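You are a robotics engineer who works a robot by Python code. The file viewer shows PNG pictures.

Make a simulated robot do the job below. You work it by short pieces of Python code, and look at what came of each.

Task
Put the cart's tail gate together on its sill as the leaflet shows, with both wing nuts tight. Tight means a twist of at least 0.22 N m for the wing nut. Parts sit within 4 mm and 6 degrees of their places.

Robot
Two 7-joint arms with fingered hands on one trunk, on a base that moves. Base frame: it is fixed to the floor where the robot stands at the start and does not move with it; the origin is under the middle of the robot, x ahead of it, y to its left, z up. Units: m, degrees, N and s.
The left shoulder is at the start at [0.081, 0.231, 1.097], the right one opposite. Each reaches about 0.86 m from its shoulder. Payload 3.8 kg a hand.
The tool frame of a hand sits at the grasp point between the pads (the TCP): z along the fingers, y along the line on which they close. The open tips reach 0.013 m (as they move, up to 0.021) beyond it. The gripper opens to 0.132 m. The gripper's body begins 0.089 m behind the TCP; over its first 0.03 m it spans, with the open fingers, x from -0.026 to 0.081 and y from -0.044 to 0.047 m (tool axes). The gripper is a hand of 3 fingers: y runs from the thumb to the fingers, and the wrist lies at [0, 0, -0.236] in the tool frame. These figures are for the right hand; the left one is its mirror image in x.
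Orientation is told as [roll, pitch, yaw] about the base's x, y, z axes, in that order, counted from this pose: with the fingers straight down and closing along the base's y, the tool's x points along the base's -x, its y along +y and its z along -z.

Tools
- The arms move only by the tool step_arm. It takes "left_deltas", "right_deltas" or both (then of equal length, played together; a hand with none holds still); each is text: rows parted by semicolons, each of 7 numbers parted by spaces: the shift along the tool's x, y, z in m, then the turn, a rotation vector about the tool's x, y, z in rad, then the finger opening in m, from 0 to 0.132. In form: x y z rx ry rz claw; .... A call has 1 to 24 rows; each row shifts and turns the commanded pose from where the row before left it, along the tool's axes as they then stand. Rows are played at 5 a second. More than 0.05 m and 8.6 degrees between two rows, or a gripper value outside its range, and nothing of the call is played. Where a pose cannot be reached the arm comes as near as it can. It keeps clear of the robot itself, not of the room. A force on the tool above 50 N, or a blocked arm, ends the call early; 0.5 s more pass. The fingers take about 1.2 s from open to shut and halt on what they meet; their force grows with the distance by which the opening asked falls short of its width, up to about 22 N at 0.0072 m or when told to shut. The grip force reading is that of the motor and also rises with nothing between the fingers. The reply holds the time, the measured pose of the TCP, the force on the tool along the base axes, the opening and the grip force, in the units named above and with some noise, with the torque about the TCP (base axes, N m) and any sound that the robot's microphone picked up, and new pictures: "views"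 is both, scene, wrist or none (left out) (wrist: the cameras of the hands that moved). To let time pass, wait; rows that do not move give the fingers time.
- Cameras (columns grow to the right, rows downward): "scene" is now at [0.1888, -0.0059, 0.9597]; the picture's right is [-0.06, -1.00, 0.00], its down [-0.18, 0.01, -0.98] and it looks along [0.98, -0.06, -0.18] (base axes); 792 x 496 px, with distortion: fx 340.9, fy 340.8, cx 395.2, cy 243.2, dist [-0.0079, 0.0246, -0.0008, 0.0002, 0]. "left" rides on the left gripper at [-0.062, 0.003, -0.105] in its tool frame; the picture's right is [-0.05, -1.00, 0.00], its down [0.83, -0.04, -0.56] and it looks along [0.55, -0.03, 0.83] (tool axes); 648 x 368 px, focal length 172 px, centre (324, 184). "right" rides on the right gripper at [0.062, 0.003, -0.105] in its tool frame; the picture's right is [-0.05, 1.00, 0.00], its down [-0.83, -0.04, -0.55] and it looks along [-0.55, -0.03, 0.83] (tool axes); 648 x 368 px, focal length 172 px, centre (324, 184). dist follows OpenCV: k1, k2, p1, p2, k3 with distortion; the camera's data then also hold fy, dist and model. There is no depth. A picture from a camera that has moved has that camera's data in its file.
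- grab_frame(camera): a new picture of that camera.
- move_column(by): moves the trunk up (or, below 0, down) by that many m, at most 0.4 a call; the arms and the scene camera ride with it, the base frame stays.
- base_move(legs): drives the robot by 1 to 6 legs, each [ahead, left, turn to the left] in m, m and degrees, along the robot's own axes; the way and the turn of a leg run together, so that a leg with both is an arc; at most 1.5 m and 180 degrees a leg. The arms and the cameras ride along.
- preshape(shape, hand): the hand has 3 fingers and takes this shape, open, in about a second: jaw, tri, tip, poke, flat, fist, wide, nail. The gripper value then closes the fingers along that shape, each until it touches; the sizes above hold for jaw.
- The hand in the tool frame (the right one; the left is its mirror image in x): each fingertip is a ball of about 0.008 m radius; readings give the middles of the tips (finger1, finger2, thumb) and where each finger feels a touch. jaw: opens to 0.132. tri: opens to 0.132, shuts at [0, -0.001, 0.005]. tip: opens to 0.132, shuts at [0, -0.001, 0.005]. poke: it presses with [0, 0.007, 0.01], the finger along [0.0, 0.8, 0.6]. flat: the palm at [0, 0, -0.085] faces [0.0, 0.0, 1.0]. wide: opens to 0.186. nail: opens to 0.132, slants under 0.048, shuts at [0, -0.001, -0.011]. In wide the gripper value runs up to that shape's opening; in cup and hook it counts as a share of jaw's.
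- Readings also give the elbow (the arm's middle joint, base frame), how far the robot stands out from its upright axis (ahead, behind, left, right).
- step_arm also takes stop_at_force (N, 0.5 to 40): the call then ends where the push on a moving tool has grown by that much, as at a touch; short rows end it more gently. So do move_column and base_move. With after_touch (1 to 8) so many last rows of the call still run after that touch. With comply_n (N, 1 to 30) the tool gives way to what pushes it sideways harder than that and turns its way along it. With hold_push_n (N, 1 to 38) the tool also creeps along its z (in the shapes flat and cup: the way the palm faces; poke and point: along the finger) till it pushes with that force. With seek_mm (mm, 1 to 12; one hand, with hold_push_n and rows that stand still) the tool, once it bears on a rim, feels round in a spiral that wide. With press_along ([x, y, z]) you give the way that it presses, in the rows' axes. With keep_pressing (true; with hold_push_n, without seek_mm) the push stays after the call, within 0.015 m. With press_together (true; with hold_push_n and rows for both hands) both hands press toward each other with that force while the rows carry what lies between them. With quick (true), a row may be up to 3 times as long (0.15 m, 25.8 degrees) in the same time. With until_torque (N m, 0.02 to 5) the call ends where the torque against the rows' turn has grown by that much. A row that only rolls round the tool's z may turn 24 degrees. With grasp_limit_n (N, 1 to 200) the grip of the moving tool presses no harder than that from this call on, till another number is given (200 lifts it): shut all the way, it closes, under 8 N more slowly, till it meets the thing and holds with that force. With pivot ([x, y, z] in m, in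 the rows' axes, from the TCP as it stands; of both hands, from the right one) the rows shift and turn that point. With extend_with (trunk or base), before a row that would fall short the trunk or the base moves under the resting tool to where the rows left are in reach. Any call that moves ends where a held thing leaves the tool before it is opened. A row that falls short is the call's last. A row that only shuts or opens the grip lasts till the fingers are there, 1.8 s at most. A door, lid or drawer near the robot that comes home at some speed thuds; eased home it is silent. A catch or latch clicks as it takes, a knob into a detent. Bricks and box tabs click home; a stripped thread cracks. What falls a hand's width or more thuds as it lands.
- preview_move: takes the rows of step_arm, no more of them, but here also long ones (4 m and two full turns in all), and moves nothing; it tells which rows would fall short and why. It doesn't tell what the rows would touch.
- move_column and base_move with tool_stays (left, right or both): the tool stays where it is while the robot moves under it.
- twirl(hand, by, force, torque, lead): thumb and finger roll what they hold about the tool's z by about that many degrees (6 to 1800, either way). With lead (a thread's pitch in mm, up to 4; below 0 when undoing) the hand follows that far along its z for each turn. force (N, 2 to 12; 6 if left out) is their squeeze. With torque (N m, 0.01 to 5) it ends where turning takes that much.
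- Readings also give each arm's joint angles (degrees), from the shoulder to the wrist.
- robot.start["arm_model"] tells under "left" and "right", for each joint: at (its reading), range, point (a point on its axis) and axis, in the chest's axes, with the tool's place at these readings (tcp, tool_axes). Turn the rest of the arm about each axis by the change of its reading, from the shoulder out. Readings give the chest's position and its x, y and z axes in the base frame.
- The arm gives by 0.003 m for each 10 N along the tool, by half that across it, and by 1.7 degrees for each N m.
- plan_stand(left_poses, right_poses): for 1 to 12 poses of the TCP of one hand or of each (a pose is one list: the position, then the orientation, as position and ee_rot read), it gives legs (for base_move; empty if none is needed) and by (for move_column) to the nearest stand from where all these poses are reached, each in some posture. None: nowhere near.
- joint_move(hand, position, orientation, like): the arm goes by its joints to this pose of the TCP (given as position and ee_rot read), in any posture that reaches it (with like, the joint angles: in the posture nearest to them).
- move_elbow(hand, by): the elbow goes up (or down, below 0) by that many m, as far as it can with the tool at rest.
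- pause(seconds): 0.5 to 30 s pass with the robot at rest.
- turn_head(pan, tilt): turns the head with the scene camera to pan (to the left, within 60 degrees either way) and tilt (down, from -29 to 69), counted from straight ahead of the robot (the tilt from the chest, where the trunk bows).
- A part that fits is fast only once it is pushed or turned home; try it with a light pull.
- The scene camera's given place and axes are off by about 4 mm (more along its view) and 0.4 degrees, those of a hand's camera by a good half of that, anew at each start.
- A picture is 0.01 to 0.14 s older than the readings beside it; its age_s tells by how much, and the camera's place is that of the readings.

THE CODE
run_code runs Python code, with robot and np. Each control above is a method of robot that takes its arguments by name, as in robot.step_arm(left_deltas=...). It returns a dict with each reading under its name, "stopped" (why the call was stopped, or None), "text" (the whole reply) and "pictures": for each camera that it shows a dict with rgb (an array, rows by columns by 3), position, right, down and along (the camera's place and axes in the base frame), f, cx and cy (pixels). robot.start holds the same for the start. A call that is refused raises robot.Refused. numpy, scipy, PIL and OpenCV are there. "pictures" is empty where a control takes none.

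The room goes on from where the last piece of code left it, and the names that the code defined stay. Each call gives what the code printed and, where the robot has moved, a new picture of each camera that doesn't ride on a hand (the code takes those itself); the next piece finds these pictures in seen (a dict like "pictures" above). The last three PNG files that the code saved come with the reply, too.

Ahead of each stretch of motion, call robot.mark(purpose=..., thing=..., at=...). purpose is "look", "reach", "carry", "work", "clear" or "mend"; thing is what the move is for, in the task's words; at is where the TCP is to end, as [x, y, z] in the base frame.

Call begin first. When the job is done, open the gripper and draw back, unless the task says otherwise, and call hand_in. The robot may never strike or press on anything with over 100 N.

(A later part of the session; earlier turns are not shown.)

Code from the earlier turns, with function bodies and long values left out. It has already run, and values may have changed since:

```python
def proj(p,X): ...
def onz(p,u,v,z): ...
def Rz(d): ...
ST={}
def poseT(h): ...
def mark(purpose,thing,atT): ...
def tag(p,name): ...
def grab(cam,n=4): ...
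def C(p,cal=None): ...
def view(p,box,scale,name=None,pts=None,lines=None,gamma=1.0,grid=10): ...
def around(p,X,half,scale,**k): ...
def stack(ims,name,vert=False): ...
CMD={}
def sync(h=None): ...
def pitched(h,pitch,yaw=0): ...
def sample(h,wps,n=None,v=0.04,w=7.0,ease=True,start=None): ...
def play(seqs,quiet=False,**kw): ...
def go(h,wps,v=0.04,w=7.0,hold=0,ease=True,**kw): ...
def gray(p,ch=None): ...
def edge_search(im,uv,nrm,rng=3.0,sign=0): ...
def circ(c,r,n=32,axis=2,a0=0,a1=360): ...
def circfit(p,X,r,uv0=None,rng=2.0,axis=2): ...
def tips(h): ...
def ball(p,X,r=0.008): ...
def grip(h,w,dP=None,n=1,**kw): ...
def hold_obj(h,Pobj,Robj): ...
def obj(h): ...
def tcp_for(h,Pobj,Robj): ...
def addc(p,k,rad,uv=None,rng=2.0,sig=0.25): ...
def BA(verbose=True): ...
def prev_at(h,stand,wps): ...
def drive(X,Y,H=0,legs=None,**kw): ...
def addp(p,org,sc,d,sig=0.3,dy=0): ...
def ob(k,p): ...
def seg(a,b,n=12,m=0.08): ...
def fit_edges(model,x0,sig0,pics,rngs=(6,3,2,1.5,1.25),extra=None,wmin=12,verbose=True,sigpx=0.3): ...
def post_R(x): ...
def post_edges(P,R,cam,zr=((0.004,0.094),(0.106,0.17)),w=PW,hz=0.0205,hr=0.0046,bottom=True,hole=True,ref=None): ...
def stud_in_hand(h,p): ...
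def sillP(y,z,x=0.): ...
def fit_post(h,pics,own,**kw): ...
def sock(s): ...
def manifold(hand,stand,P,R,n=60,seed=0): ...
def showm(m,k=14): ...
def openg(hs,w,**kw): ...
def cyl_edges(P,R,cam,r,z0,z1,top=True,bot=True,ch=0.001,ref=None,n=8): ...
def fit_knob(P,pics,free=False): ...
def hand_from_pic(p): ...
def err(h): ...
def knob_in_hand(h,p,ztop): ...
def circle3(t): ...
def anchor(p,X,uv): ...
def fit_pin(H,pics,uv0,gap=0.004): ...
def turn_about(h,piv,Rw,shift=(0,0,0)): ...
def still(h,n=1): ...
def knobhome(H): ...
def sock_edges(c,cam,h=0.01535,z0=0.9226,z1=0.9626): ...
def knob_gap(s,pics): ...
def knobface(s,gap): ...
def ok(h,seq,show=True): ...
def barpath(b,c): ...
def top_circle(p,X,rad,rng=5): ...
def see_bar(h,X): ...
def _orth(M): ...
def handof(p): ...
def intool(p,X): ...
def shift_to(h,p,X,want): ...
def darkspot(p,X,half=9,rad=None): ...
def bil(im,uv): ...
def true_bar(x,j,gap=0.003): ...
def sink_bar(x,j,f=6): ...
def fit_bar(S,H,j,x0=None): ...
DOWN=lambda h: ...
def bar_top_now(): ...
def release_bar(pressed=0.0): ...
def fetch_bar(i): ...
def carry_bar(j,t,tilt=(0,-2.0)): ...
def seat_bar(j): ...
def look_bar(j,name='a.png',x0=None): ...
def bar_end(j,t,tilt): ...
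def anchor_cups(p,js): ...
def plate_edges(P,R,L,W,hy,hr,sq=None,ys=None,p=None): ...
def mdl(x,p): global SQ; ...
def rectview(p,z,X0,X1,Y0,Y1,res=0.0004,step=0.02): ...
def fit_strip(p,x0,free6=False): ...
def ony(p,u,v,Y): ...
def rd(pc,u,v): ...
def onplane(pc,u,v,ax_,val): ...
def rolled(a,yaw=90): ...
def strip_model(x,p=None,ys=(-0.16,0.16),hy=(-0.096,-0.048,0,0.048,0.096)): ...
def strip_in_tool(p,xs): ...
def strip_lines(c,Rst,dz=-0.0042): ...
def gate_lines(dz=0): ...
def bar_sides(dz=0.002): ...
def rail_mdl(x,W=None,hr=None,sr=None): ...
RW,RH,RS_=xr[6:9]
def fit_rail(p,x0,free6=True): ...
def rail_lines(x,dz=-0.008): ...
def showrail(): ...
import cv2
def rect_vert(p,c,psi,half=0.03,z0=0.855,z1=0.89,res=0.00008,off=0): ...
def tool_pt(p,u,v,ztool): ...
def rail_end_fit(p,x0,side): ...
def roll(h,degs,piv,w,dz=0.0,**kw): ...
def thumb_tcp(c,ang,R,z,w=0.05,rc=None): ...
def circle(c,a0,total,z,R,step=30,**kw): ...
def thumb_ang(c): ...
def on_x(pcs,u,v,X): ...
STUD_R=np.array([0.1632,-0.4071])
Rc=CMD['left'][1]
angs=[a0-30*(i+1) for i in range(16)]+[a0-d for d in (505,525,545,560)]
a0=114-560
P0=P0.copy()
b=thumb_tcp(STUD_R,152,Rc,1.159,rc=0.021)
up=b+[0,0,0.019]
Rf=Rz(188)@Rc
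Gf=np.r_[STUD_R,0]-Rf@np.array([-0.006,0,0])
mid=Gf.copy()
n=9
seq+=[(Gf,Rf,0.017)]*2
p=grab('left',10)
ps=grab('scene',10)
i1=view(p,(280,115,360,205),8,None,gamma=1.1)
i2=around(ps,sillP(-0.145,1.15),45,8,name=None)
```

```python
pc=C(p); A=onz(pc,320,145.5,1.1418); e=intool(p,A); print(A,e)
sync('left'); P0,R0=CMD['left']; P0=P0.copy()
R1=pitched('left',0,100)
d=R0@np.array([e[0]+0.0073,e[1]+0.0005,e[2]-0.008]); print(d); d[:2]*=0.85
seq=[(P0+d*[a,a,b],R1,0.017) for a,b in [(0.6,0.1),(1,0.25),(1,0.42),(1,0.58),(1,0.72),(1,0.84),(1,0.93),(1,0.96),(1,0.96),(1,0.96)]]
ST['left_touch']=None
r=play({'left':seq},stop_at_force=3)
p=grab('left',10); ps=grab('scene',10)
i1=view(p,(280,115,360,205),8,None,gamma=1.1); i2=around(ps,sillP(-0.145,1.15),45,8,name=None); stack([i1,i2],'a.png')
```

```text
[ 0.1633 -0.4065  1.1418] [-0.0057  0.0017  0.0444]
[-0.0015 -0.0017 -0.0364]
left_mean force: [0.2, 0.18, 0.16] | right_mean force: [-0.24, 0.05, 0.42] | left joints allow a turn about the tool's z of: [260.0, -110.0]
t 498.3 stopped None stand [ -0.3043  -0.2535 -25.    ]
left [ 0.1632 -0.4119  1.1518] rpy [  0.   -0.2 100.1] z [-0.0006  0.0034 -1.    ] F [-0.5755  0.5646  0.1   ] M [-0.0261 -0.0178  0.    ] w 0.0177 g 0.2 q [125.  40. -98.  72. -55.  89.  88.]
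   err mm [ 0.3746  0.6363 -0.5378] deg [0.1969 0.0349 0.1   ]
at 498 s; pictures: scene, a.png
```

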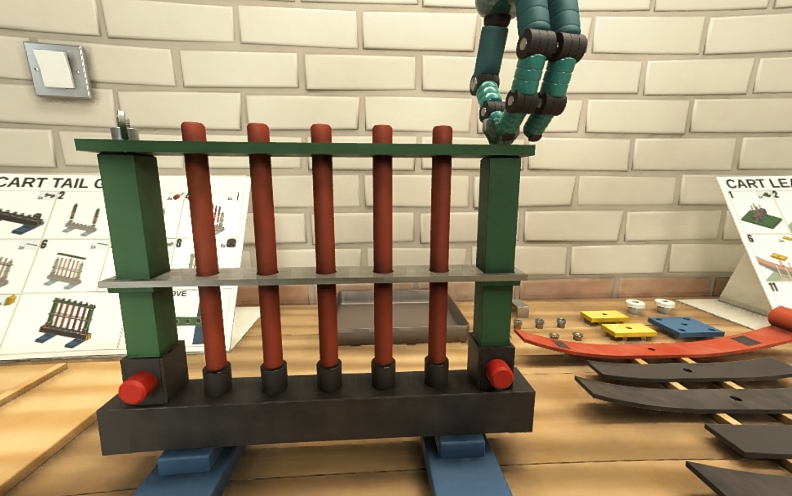

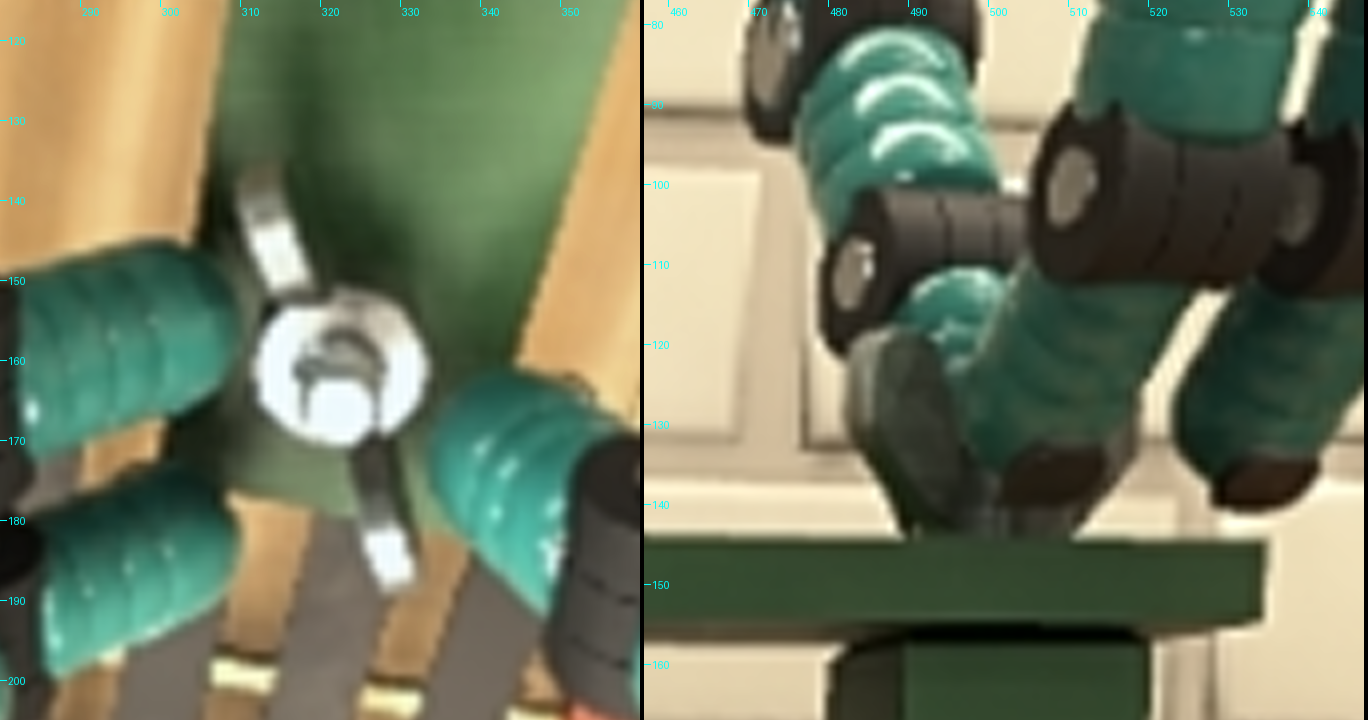

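```python
r=roll('left',[6,6]+[5]*22,[-0.0066,-0.0005,0],0.017,until_torque=0.34)
print(ST['left_fingertips'])
p=grab('left',10); ps=grab('scene',10)
i1=view(p,(280,115,360,205),8,None,gamma=1.1); i2=around(ps,sillP(-0.145,1.15),45,8,name=None); stack([i1,i2],'a.png')
```

```text
['left_touch: [[-0.016, 0.0142, 0.0054], -, [0.0051, -0.0126, 0.0037]]', "left joints allow a turn about the tool's z of: [200.0, -170.0]", 'stopped in row 14 (left hand): the torque grew by the amount asked; the commanded pose is now the measured one']
t 502.8 stopped stopped in row 14 (left hand): the torque grew by the amount asked; the commanded pose is now the measured one stand [ -0.3043  -0.2535 -25.    ]
left [ 0.1577 -0.4106  1.1509] rpy [-0.1  0.3 34.1] z [-0.0034 -0.0044 -1.    ] F [ 0.0925 -1.4288  0.1   ] M [0.0056 0.0536 0.26  ] w 0.0173 g 0.1 q [120.  42. -88.  74. -61.  92.  26.]
[[-0.012, 0.0179, 0.0059], [0.0112, 0.0158, 0.0049], [0.0002, -0.0189, 0.0041]]
at 503 s; pictures: scene, a.png
```

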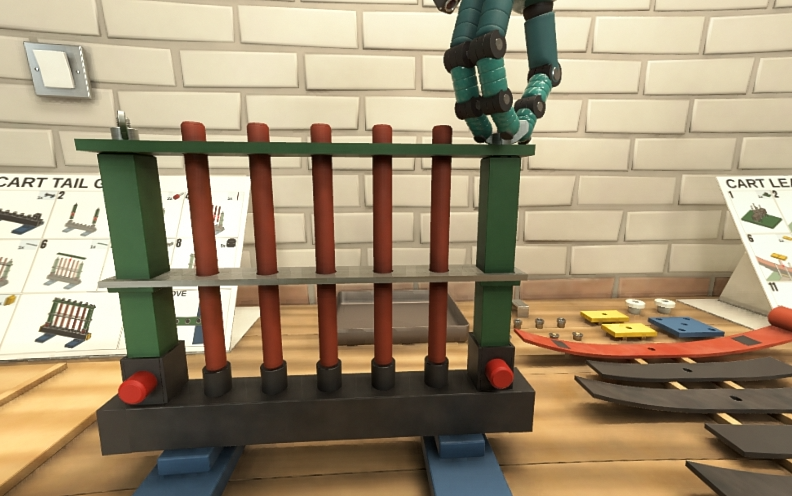

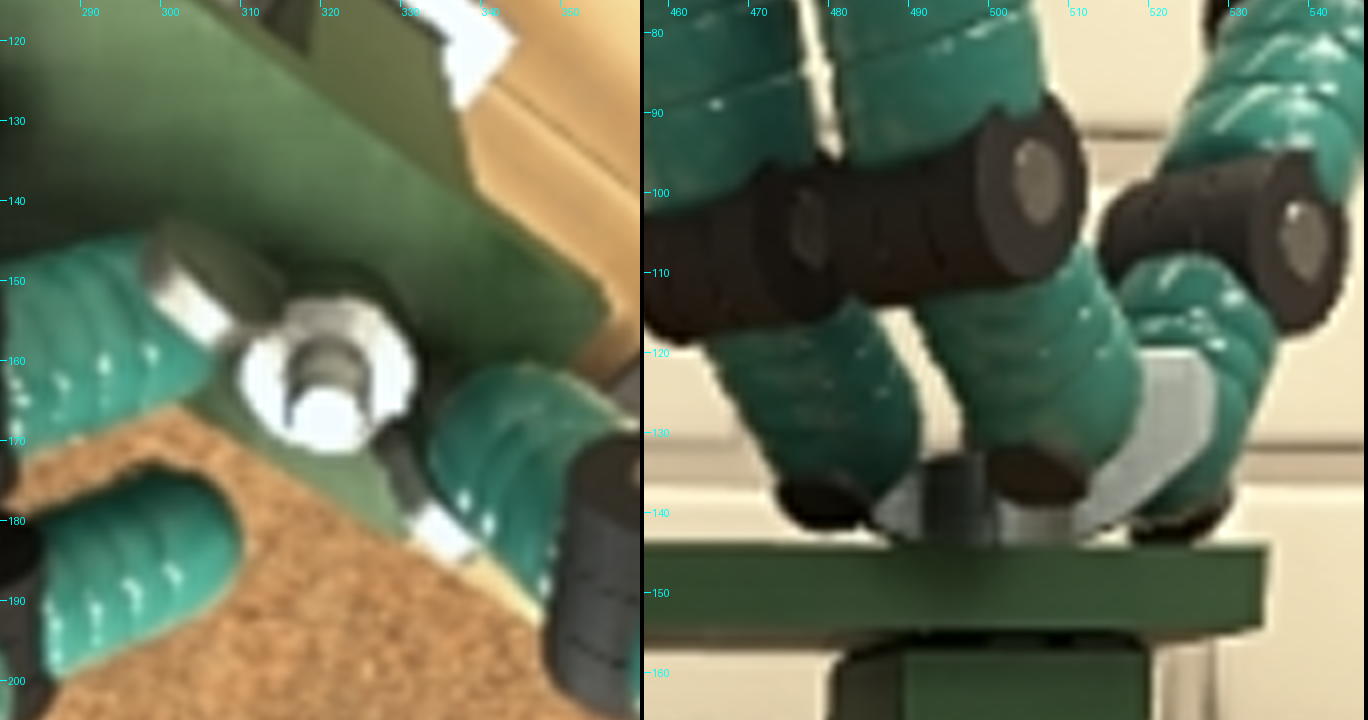

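```python
r=roll('left',[1.5]*6,[-0.0066,0.0,0],0.017,until_torque=0.12)
p=grab('left',10); ps=grab('scene',10)
i1=view(p,(280,115,360,205),8,None,gamma=1.1); i2=around(ps,sillP(-0.145,1.15),45,8,name=None); stack([i1,i2],'a.png')
```

```text
['left_touch: [[-0.0146, 0.0154, 0.0057], -, [0.0045, -0.0143, 0.0037]]', "left joints allow a turn about the tool's z of: [200.0, -180.0]", 'stopped in row 5 (left hand): the torque grew by the amount asked; the commanded pose is now the measured one']
t 504.7 stopped stopped in row 5 (left hand): the torque grew by the amount asked; the commanded pose is now the measured one stand [ -0.3044  -0.2536 -25.    ]
left [ 0.1573 -0.4083  1.1547] rpy [-0.5  0.1 29.2] z [ 0.0027 -0.0085 -1.    ] F [ 0.5464 -1.1964 -7.    ] M [-0.0672  0.0537  0.35  ] w 0.0186 g 0.1 q [120.  42. -87.  75. -62.  93.  22.]
at 505 s; pictures: scene, a.png
```

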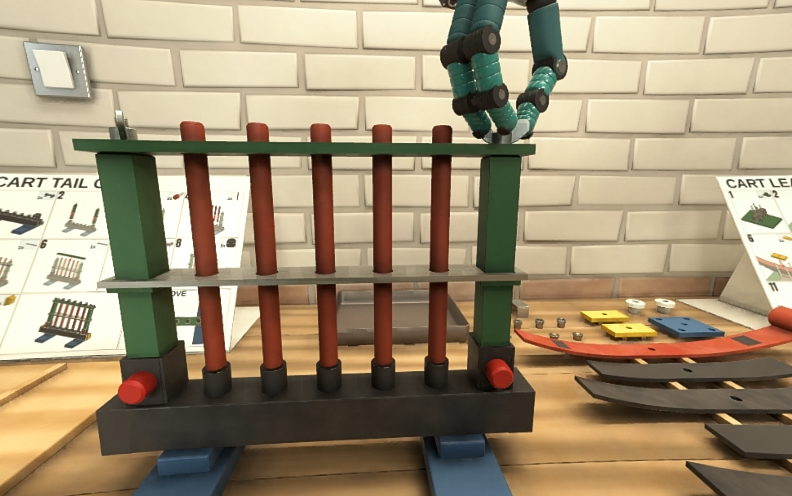

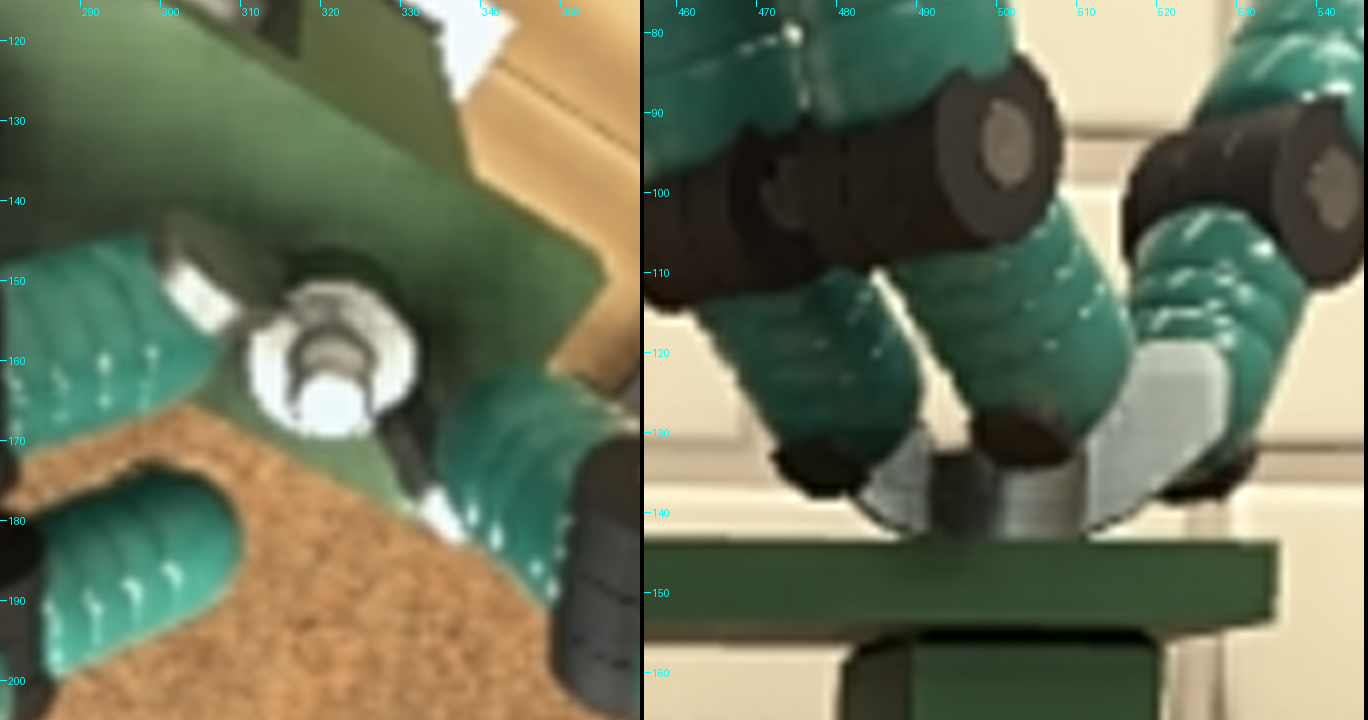

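```python
mark('clear','wing nut',poseT('left')[0]+[0,0,0.04])
r=roll('left',[-8,-10],[-0.0066,0.0,0],0.019)
P0,R0=CMD['left']; P0=P0.copy()
r=go('left',[(P0+[0,0,0.028],R0,0.02),(np.array([0.15,-0.33,1.20]),pitched('left',0,70),0.026),(np.array([0.13,-0.22,1.20]),pitched('left',0,90),0.03)])
mark('reach','cap',[0.123,0.083,0.879])
r=drive(-0.305,-0.144,-25); sync()
p=grab('left',10); ps=grab('scene',10); LCAP=p
view(p,(0,0,648,368),2,'a.png')
```

```text
['left_touch: [-, -, [0.0048, -0.0111, 0.0113]]', "left joints allow a turn about the tool's z of: [210.0, -160.0]"]
t 505.6 stopped None stand [ -0.3043  -0.2535 -25.    ]
left [ 0.1574 -0.4098  1.165 ] rpy [-1.7 -0.1 46.8] z [ 0.0228 -0.019  -0.9996] F [ 0.1343 -1.2091  0.8   ] M [ 0.0013 -0.0412  0.    ] w 0.0171 g 0.1 q [122.  42. -89.  75. -61.  92.  39.]
left joints allow a turn about the tool's z of: [260.0, -100.0]
t 508.5 stopped None stand [ -0.3043  -0.2535 -25.    ]
left [ 0.1326 -0.2224  1.2019] rpy [ 0.  -0.3 89.9] z [ 0.      0.0052 -1.    ] F [0.4121 0.0127 0.4   ] M [ 0.0069  0.0123 -0.01  ] w 0.0284 g 0.3 q [130.  74. -94. 104. -55.  96.  79.]
   err mm [ 2.5659 -2.4079  1.9   ] deg [ 0.3    -0.0003 -0.1   ]
stand [ -0.31    -0.1461 -25.3   ] stopped None
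at 510 s; pictures: scene, a.png
```

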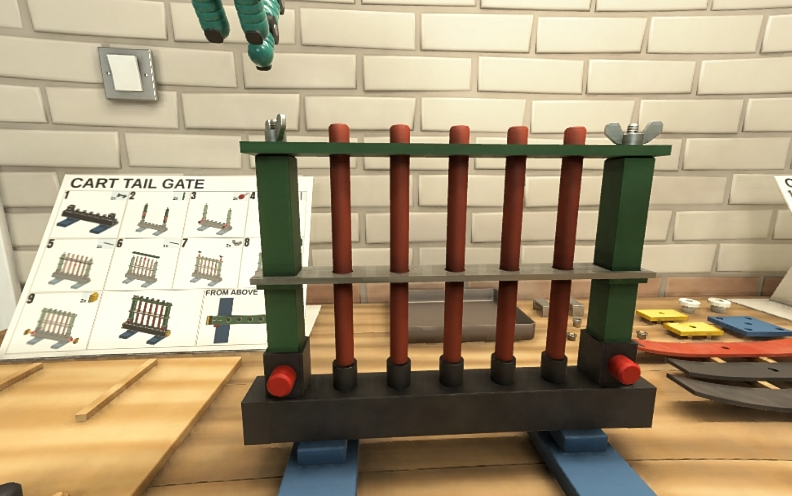

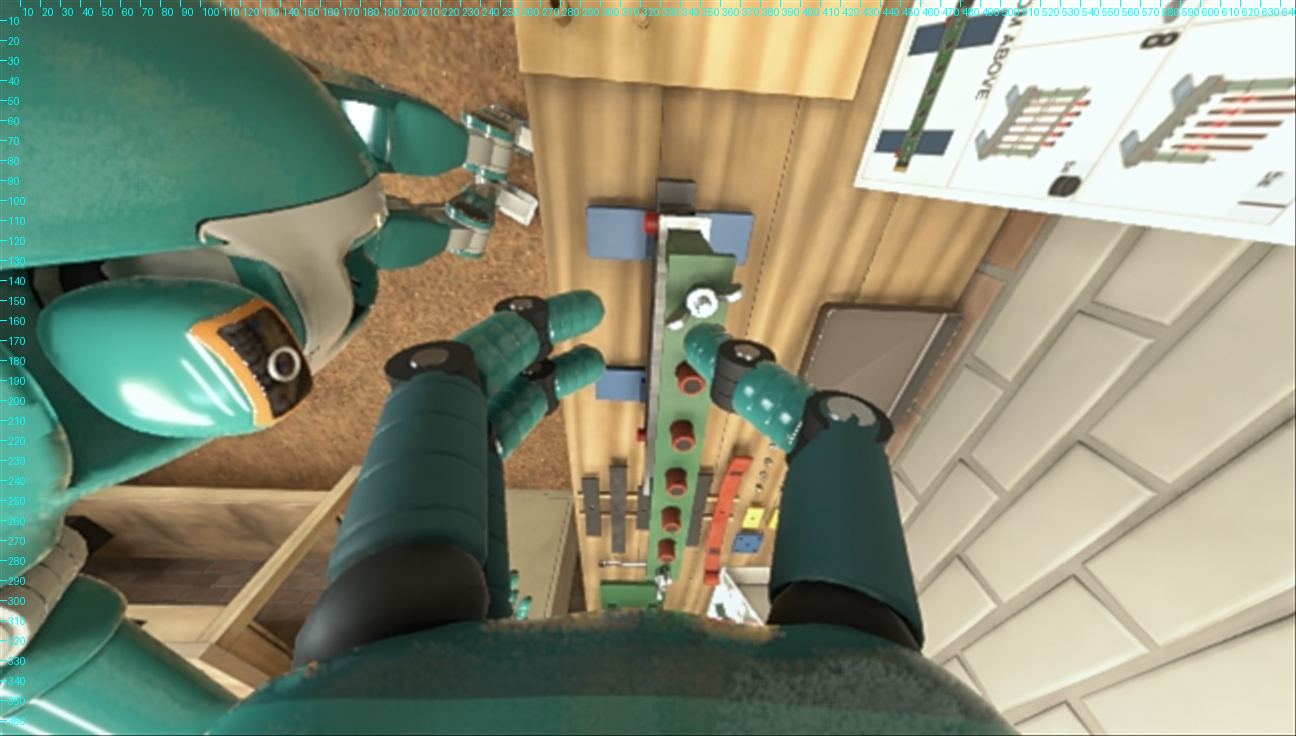

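```python
Rg=pitched('left',0,90)
CAPD=np.array([0.121,0.083,0.862])
G=CAPD-Rg@np.array([0,0.002,0])+[0,0,0.050]
r=go('left',[(np.array([0.125,-0.03,1.17]),Rg,0.03),(G+[0,-0.012,0.07],Rg,0.03),(G,Rg,0.03)],hold=2)
p=grab('left',12); ps=grab('scene',8)
i1=view(p,(0,0,648,368),1.6,None); i2=view(p,(285,120,360,200),8,None,gamma=0.6); stack([i1,i2],'a.png')
```

```text
left_mean force: [0.06, -0.12, -0.36] | right_mean force: [0.17, -0.28, -0.16] | left joints allow a turn about the tool's z of: [240.0, -100.0]
t 513.6 stopped None stand [ -0.31    -0.1459 -25.3   ]
left [0.1182 0.082  0.9181] rpy [-0.4  0.3 90. ] z [ 0.007  -0.0052 -1.    ] F [ 0.0817 -0.2887 -0.2   ] M [-0.0096 -0.0027  0.04  ] w 0.0285 g 0.0 q [ 102.  105. -116.  132.  -91.   62.   68.]
   err mm [-4.7576 -1.0071  6.1   ] deg [-0.3   -0.4    0.001]
at 514 s; pictures: scene, a.png
```

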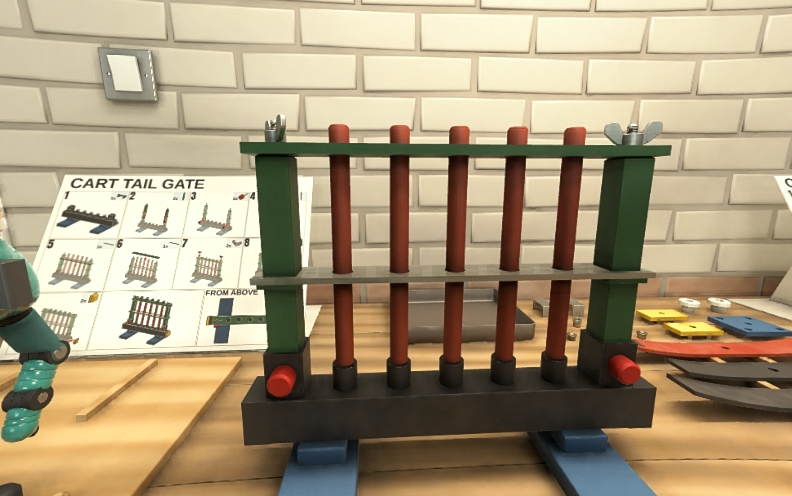

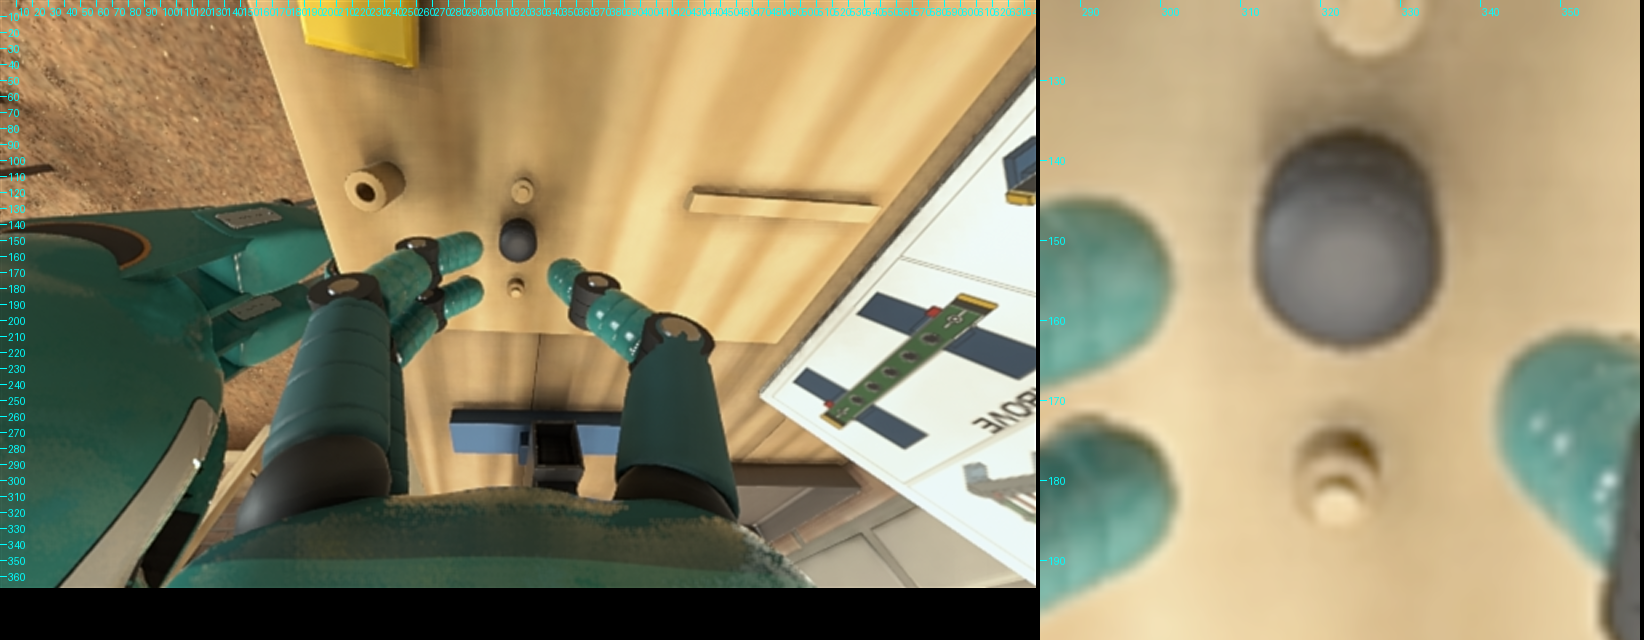

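```python
from scipy.spatial import ConvexHull
CR,CH1,CH2=0.0108,0.012,0.019
def cap_pts(r=None,h1=None,h2=None):
    r=r or CR;h1=h1 or CH1;h2=h2 or CH2
    prof=[(r,z) for z in np.linspace(0,h1,7)]+[(r*np.cos(t)**0.7,h1+(h2-h1)*np.sin(t)**0.9) for t in np.linspace(0.2,1.4,7)]
    a=np.linspace(0,2*np.pi,48,endpoint=False)
    return np.array([[rr*np.cos(t),rr*np.sin(t),z] for rr,z in prof for t in a])
def fit_cap(p,c,free=False,z=0.8598):
    x=np.array([c[0],c[1],CR,CH2]); pc=C(p)
    for rngs in ((12,9,6),(4,3,2)):
        uv=proj(pc,cap_pts()+[x[0],x[1],z]); idx=ConvexHull(uv).vertices
        mdl=lambda x,p:[cap_pts(x[2],CH1,x[3])[idx]+[x[0],x[1],z]]
        x,sd=fit_edges(mdl,x,[.005,.005,.001 if free else 1e-5,.002 if free else 1e-5],[p],rngs=rngs,verbose=False)
    return np.array([x[0],x[1],z]),x[2:],mdl(x,p)
def blob(p,c,half=22):
    pc=C(p); u,v=proj(pc,np.array([[c[0],c[1],0.870]]))[0]; im=np.array(p['rgb'],float)
    u0,v0=int(u)-half,int(v)-half; s=im[max(v0,0):v0+2*half,max(u0,0):u0+2*half]
    m=((s.max(2)-s.min(2))<22)&(s.mean(2)<110)&(s[...,2]>s[...,0]-12)&(s[...,1]<s[...,0]+10)
    n,lab,st,cen=cv2.connectedComponentsWithStats(m.astype(np.uint8))
    k=1+np.argmax(st[1:,4]); return onz(pc,cen[k][0]+max(u0,0)+0.5,cen[k][1]+max(v0,0)+0.5,0.8715),st[k,4]
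c0,area=blob(p,CAPD); print(c0,area)
c,sz,L=fit_cap(p,c0,True); print(c,sz,intool(p,c))
view(p,(295,125,350,175),14,'a.png',lines=L,gamma=0.6)
```

```text
[0.1184 0.0811 0.8715] 382
[0.1184 0.08   0.8598] [0.0113 0.0191] [ 0.0014 -0.0017  0.0583]
at 514 s; pictures: a.png
```

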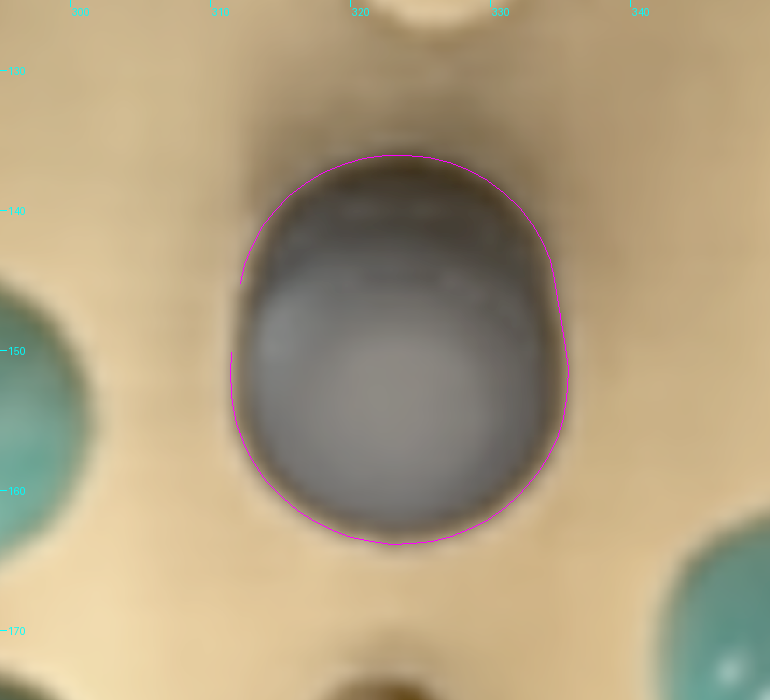

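```python
CR=0.0112
def take_cap(c,p,R1=None,limit=14):
    e=intool(p,c); sync('left'); P0,R0=CMD['left']; P0=P0.copy(); R1=R0 if R1 is None else R1
    zh=C(p)['position'][2]
    d=R0@np.array([e[0]+0.0012,e[1]-0.0022,e[2]-0.0175]); d[:2]*=0.9
    d[2]=0.5*d[2]+0.5*(0.8775-P0[2]); print('d',d)
    fr=[(0.6,0.08),(1,0.25),(1,0.45),(1,0.63),(1,0.78),(1,0.9),(1,0.97),(1,1)]
    r=play({'left':[(P0+d*[a,a,b],R1,0.028) for a,b in fr]},stop_at_force=3)
    p=grab('left',6); i0=view(p,(280,130,360,210),6,None,gamma=0.7)
    c2,_,_=fit_cap(p,c); e=intool(p,c2); print('before closing',e)
    if abs(e[0]+0.0012)>0.004 or abs(e[1]-0.0022)>0.004 or poseT('left')[0][2]>0.8815:
        stack([i0],'a.png'); return False
    P0,R0=CMD['left']; P0=P0.copy()
    Q=P0+R0@np.array([e[0]+0.0012,e[1]-0.0022,0])*0.6
    r=play({'left':[(Q,R0,0.021),(Q,R0,0.0),(Q,R0,0.0),(Q,R0,0.0)]},grasp_limit_n=limit)
    print(ST['left_touch'],ST['left_fingertips'])
    p=grab('left',6); i1=view(p,(280,130,360,210),6,None,gamma=0.7); stack([i0,i1],'a.png')
    return ST['left_grip_force']>3 and 0.011<ST['left_gripper_width']<0.02
okk=take_cap(c,p,Rg); print(okk)
```

```text
d [ 0.0038 -0.0025 -0.0407]
left joints allow a turn about the tool's z of: [240.0, -100.0]
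t 516.5 stopped None stand [ -0.31    -0.1459 -25.3   ]
left [0.1203 0.078  0.8783] rpy [-0.4  0.3 89.9] z [ 0.007  -0.0052 -1.    ] F [ 0.2868 -0.6463  0.1   ] M [ 0.0123 -0.0069  0.02  ] w 0.0285 g 0.1 q [  96.  100. -118.  129.  -96.   56.   71.]
   err mm [-1.7216 -1.4785  0.8859] deg [-0.3003 -0.3997 -0.099 ]
before closing [-0.0015  0.0016  0.0178]
left_mean force: [-0.13, -0.02, 0.29] | left_touch: [[-0.0084, 0.0108, 0.0042], [0.0067, 0.0122, 0.0046], [-0.0004, -0.0088, 0.0039]] | right_mean force: [-0.11, 0.0, -0.08] | left joints allow a turn about the tool's z of: [240.0, -100.0]
t 518.3 stopped None stand [ -0.31    -0.1459 -25.3   ]
left [0.1222 0.0804 0.8783] rpy [-0.4  0.3 90. ] z [ 0.007  -0.0052 -1.    ] F [ 0.3577  0.2051 -0.5   ] M [0.   0.   0.04] w 0.0146 g 14.1 q [  96.  100. -118.  129.  -96.   56.   71.]
   err mm [-0.1947  0.741   0.8859] deg [-0.3   -0.4    0.001]
[[-0.0084, 0.0108, 0.0042], [0.0067, 0.0122, 0.0046], [-0.0004, -0.0088, 0.0039]] [[-0.0123, 0.0144, 0.0053], [0.0119, 0.0157, 0.0054], [-0.0001, -0.0139, 0.0041]]
True
at 518 s; pictures: scene, a.png
```

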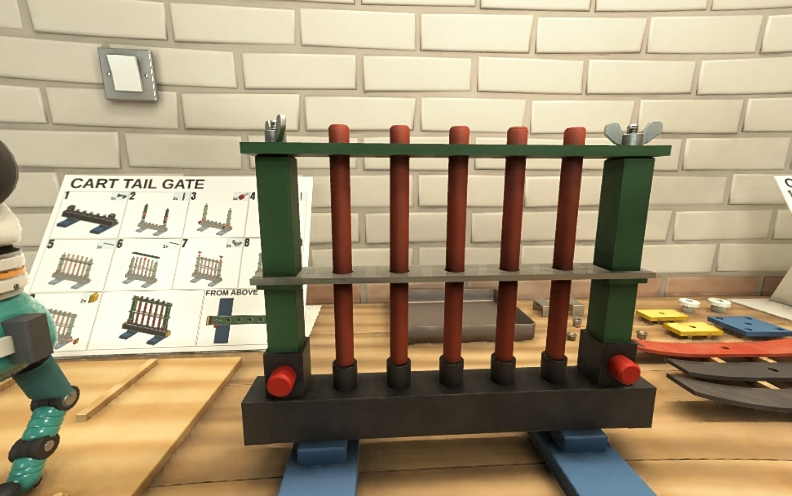

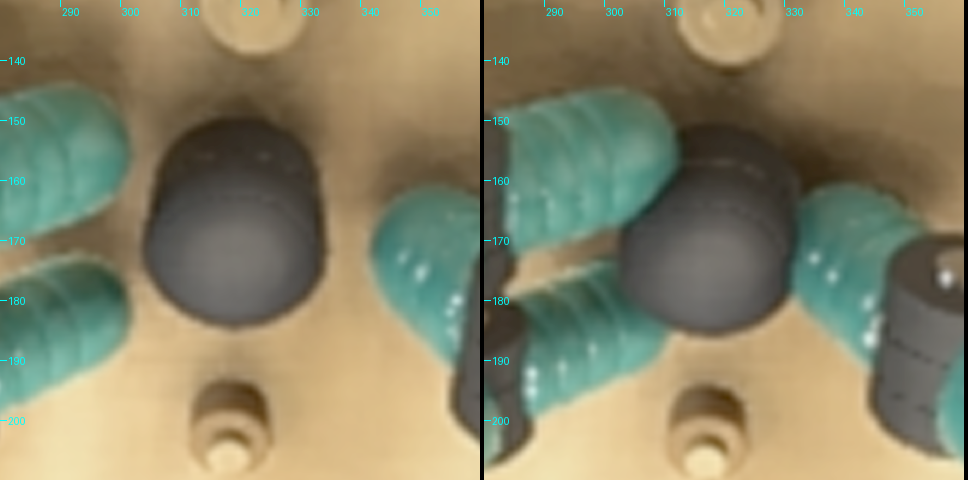

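```python
BY=[0.096,0.048,0.0,-0.048,-0.096]
def carry_cap(j,yaw=90,via=None):
    global CT
    CT=circle3(ST['left_touch'])[0]; print('cap in tool',CT)
    sync('left'); P0,R0=CMD['left']; P0=P0.copy()
    y0=np.degrees(np.arctan2(-R0[1,0],-R0[0,0])); R1=Rz(yaw-y0)@R0
    G=sillP(BY[j],1.174)-R1@np.array([CT[0],CT[1],0]); G[2]=1.174
    mark('carry','cap',G-[0,0,0.022])
    wl=[(P0+[0,0,0.035],R0,0.0)]+(via or [])
    mid=np.array([0.6*G[0]+0.4*P0[0],max(-0.03,min(P0[1]-0.09,0.10)),1.14 if P0[1]>0.15 else 1.17])
    wl+=[(mid,R1,0.0)]
    if G[1]<-0.2: wl+=[(np.array([G[0],G[1]+0.09,1.205]),R1,0.0)]
    else: wl+=[(np.array([G[0],G[1]+0.06,1.203]),R1,0.0)]
    wl+=[(G+[0,0.012,0.014],R1,0.0),(G,R1,0.0)]
    s=sample('left',wl); A=np.array([q[0] for q in s]); m=(A[:,1]<-0.07)&(A[:,1]>G[1]+0.03)
    print('lowest over the gate',A[m,2].min() if m.any() else None); assert not m.any() or A[m,2].min()>1.183
    return play({'left':s+[s[-1]]*2})
def gate_fit(p,j):
    "rail edges and the tops of other bars, in the hand camera"
    y=BY[j]
    def mdl(x,p):
        P=np.array([x[0],x[1],x[2]]); R=Rz(x[3])
        lo=max(-0.1665-y+0.003,-0.11)
        E=[seg([a*RW/2,0.022,0],[a*RW/2,min(0.10,0.163-y),0],20,0) for a in (-1,1)]
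        if lo<-0.062: E+=[seg([a*RW/2,-0.058,0],[a*RW/2,lo,0],12,0) for a in (-1,1)]
        for k in range(5):
            if k not in DONE and k!=j and -0.1<BY[k]-y<0.06: E.append(circ([0,BY[k]-y,0.0152],0.0058,20))
        return [e@R.T+P for e in E]
    x,sd=fit_edges(mdl,np.r_[sillP(y,1.1308),0.55],[.004,.004,.001,0.7],[p],rngs=(8,6,4,3,2),verbose=False,wmin=8)
    return x,mdl(x,p)
DONE=[]
def look_cap(j):
    global p,ps
    p=grab('left',10); ps=grab('scene',10)
    xg,L=gate_fit(p,j); bt=intool(p,np.array([xg[0],xg[1],xg[2]+0.0152])); print('gate',xg.round(4),'bar top in tool',bt.round(4),'cap',CT.round(4))
    i1=view(p,(270,70,380,240),5,None,gamma=0.8,lines=L); i2=around(ps,sillP(BY[j],1.152),45,9,name=None); stack([i1,i2],'a.png')
    return bt
r=carry_cap(4); bt=look_cap(4)
```

```text
cap in tool [-0.      0.0028]
lowest over the gate 1.1913640717330152
left_mean force: [-0.29, 0.07, -0.63] | left_touch: [[-0.008, 0.0108, 0.0037], [0.0078, 0.0109, 0.0051], [0.0005, -0.0096, 0.0041]] | right_mean force: [0.29, 0.07, 0.06] | left joints allow a turn about the tool's z of: [250.0, -120.0]
t 522.5 stopped None stand [ -0.31    -0.1459 -25.3   ]
left [ 0.1665 -0.3605  1.1698] rpy [-0.1  0.  90.1] z [ 0.0017  0.     -1.    ] F [-0.7679  0.5102 -0.7   ] M [ 0.0274 -0.0234 -0.01  ] w 0.0139 g 13.6 q [124.  28. -93.  51. -57.  96.  73.]
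   err mm [ 1.2416 -2.3364 -4.2   ] deg [0.2997 0.3003 0.0992]
gate [ 0.1629 -0.3586  1.1309  0.8829] bar top in tool [-0.0005  0.0031  0.0232] cap [-0.      0.0028]
at 523 s; pictures: scene, a.png
```

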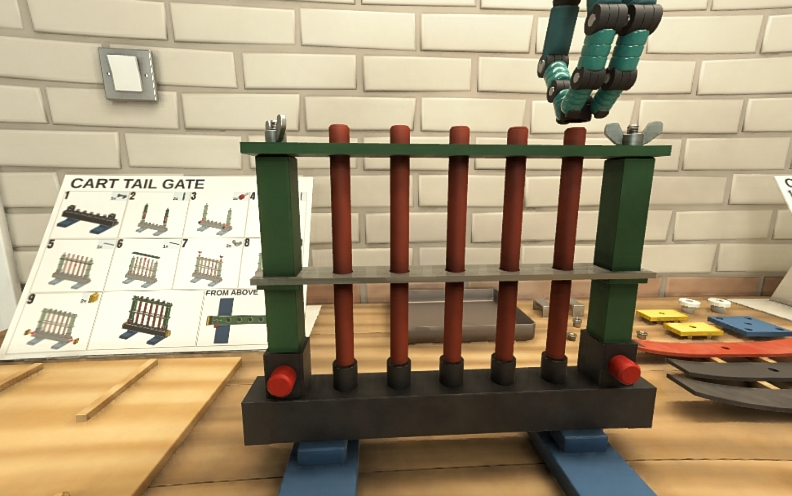

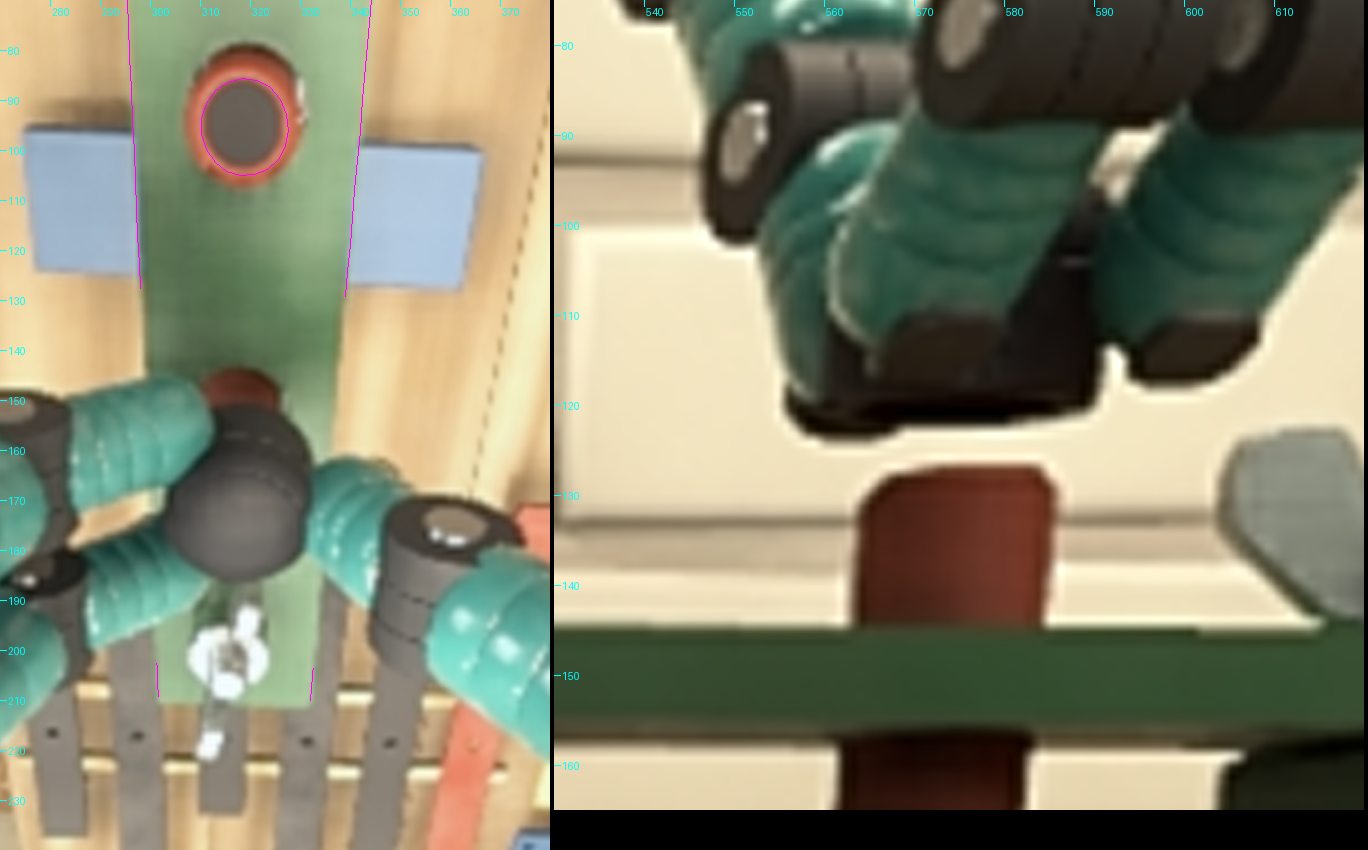

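```python
sync('left'); P0,R0=CMD['left']; P0=P0.copy()
r=play({'left':[(P0+[0,0,-d],R0,0.0) for d in (0.002,0.0045,0.007,0.009,0.011,0.013,0.015,0.017,0.019,0.021)]},stop_at_force=5)
ps=grab('scene',10); around(ps,sillP(BY[4],1.148),45,9,name='a.png')
```

```text
left_touch: [[-0.0075, 0.0114, 0.0029], [0.0073, 0.0112, 0.0039], [-0.0001, -0.0091, 0.0039]] | left joints allow a turn about the tool's z of: [250.0, -120.0] | stopped in row 7 (left hand): the force on the tool changed by as much as was asked; the commanded pose now lies on the row's line, as far along as the tool got
t 524.3 stopped stopped in row 7 (left hand): the force on the tool changed by as much as was asked; the commanded pose now lies on the row's line, as far along as the tool got stand [ -0.31    -0.1459 -25.3   ]
left [ 0.1672 -0.359   1.1665] rpy [-0.1  0.  90.1] z [ 0.0017  0.     -1.    ] F [ 0.0291  0.6318 -0.5   ] M [ 0.0027 -0.0096  0.01  ] w 0.0143 g 14.2 q [124.  28. -93.  52. -58.  96.  73.]
   err mm [0. 0. 0.] deg [0. 0. 0.]
at 524 s; pictures: scene, a.png
```

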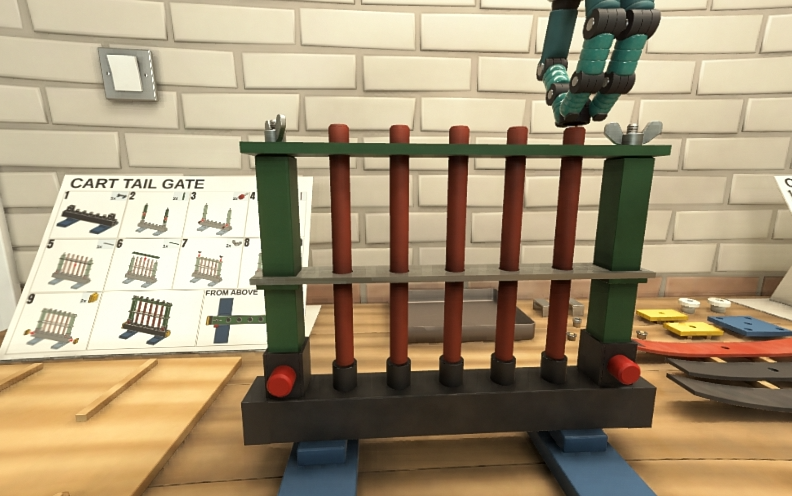

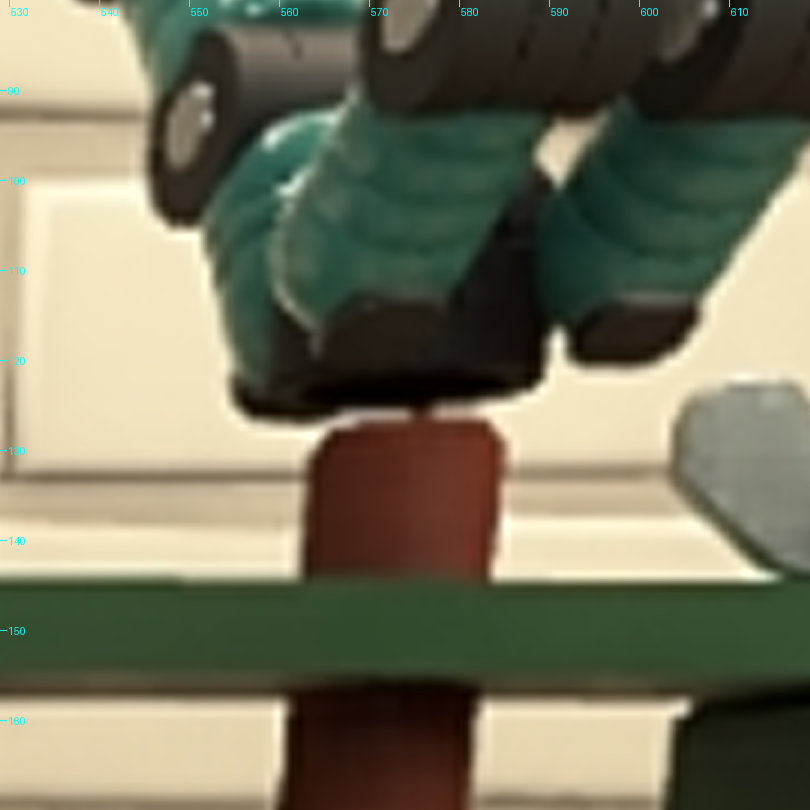

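```python
P0,R0=CMD['left']; P0=P0.copy()
mark('work','cap',P0-[0,0,0.014])
r=play({'left':[(P0,R0,0.0)]*8},hold_push_n=15,grasp_limit_n=200)
ps=grab('scene',10); around(ps,sillP(BY[4],1.148),45,9,name='a.png')
```

```text
left_mean force: [0.09, -0.43, 9.91] | left_touch: [[-0.0089, 0.0101, 0.0042], [0.0075, 0.0107, 0.0029], [-0.0006, -0.0102, 0.0028]] | right_mean force: [-0.04, -0.09, -0.22] | left joints allow a turn about the tool's z of: [250.0, -120.0]
t 526.1 stopped None stand [ -0.31    -0.1459 -25.3   ]
left [ 0.1661 -0.36    1.1597] rpy [-0.1  0.3 90.2] z [ 0.0018 -0.0052 -1.    ] F [ 0.8242  0.0254 15.5   ] M [0.0223 0.1414 0.    ] w 0.0149 g 22.2 q [123.  28. -93.  53. -58.  94.  74.]
   err mm [0. 0. 0.] deg [0. 0. 0.]
at 526 s; pictures: scene, a.png
```

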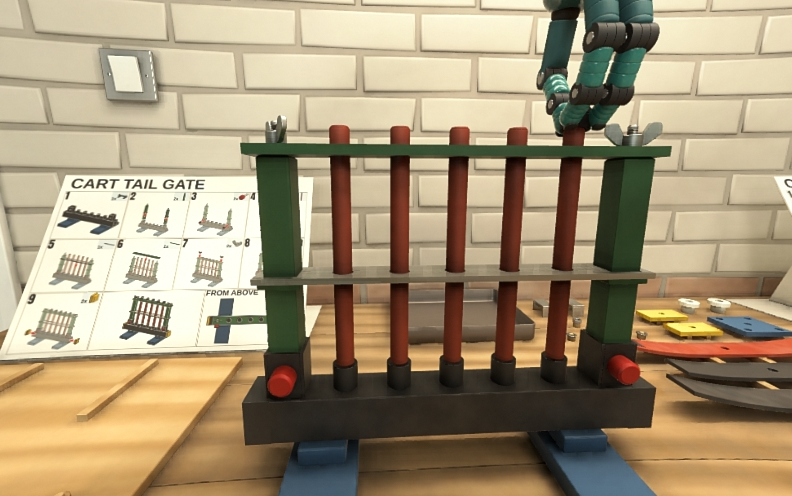

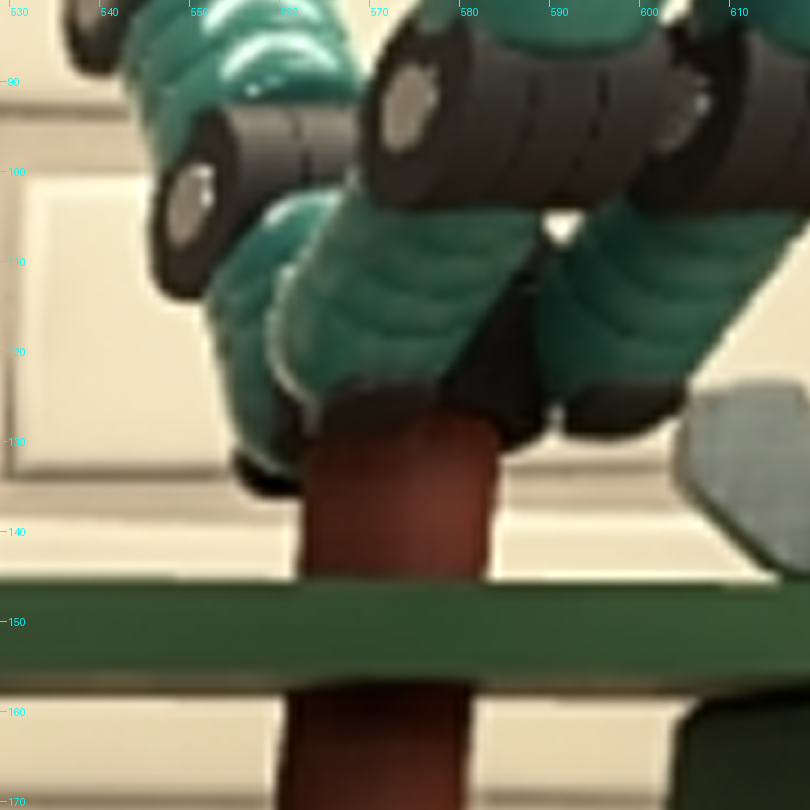

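```python
p=grab('left',12); ps=grab('scene',20)
xg,L=gate_fit(p,4); bt=intool(p,np.array([xg[0],xg[1],xg[2]+0.0152])); print(xg.round(4),bt.round(4),ST['left_fingertips'])
i1=view(p,(290,135,350,200),13,None,gamma=0.55); i2=view(ps,(548,105,603,150),18,None,gamma=0.4); stack([i1,i2],'a.png')
```

```text
[ 0.1626 -0.3584  1.131   0.9076] [-0.0011  0.0034  0.0133] [[-0.0116, 0.0128, 0.0033], [0.0118, 0.0124, 0.0021], [-0.0001, -0.0139, 0.0041]]
at 526 s; pictures: a.png
```

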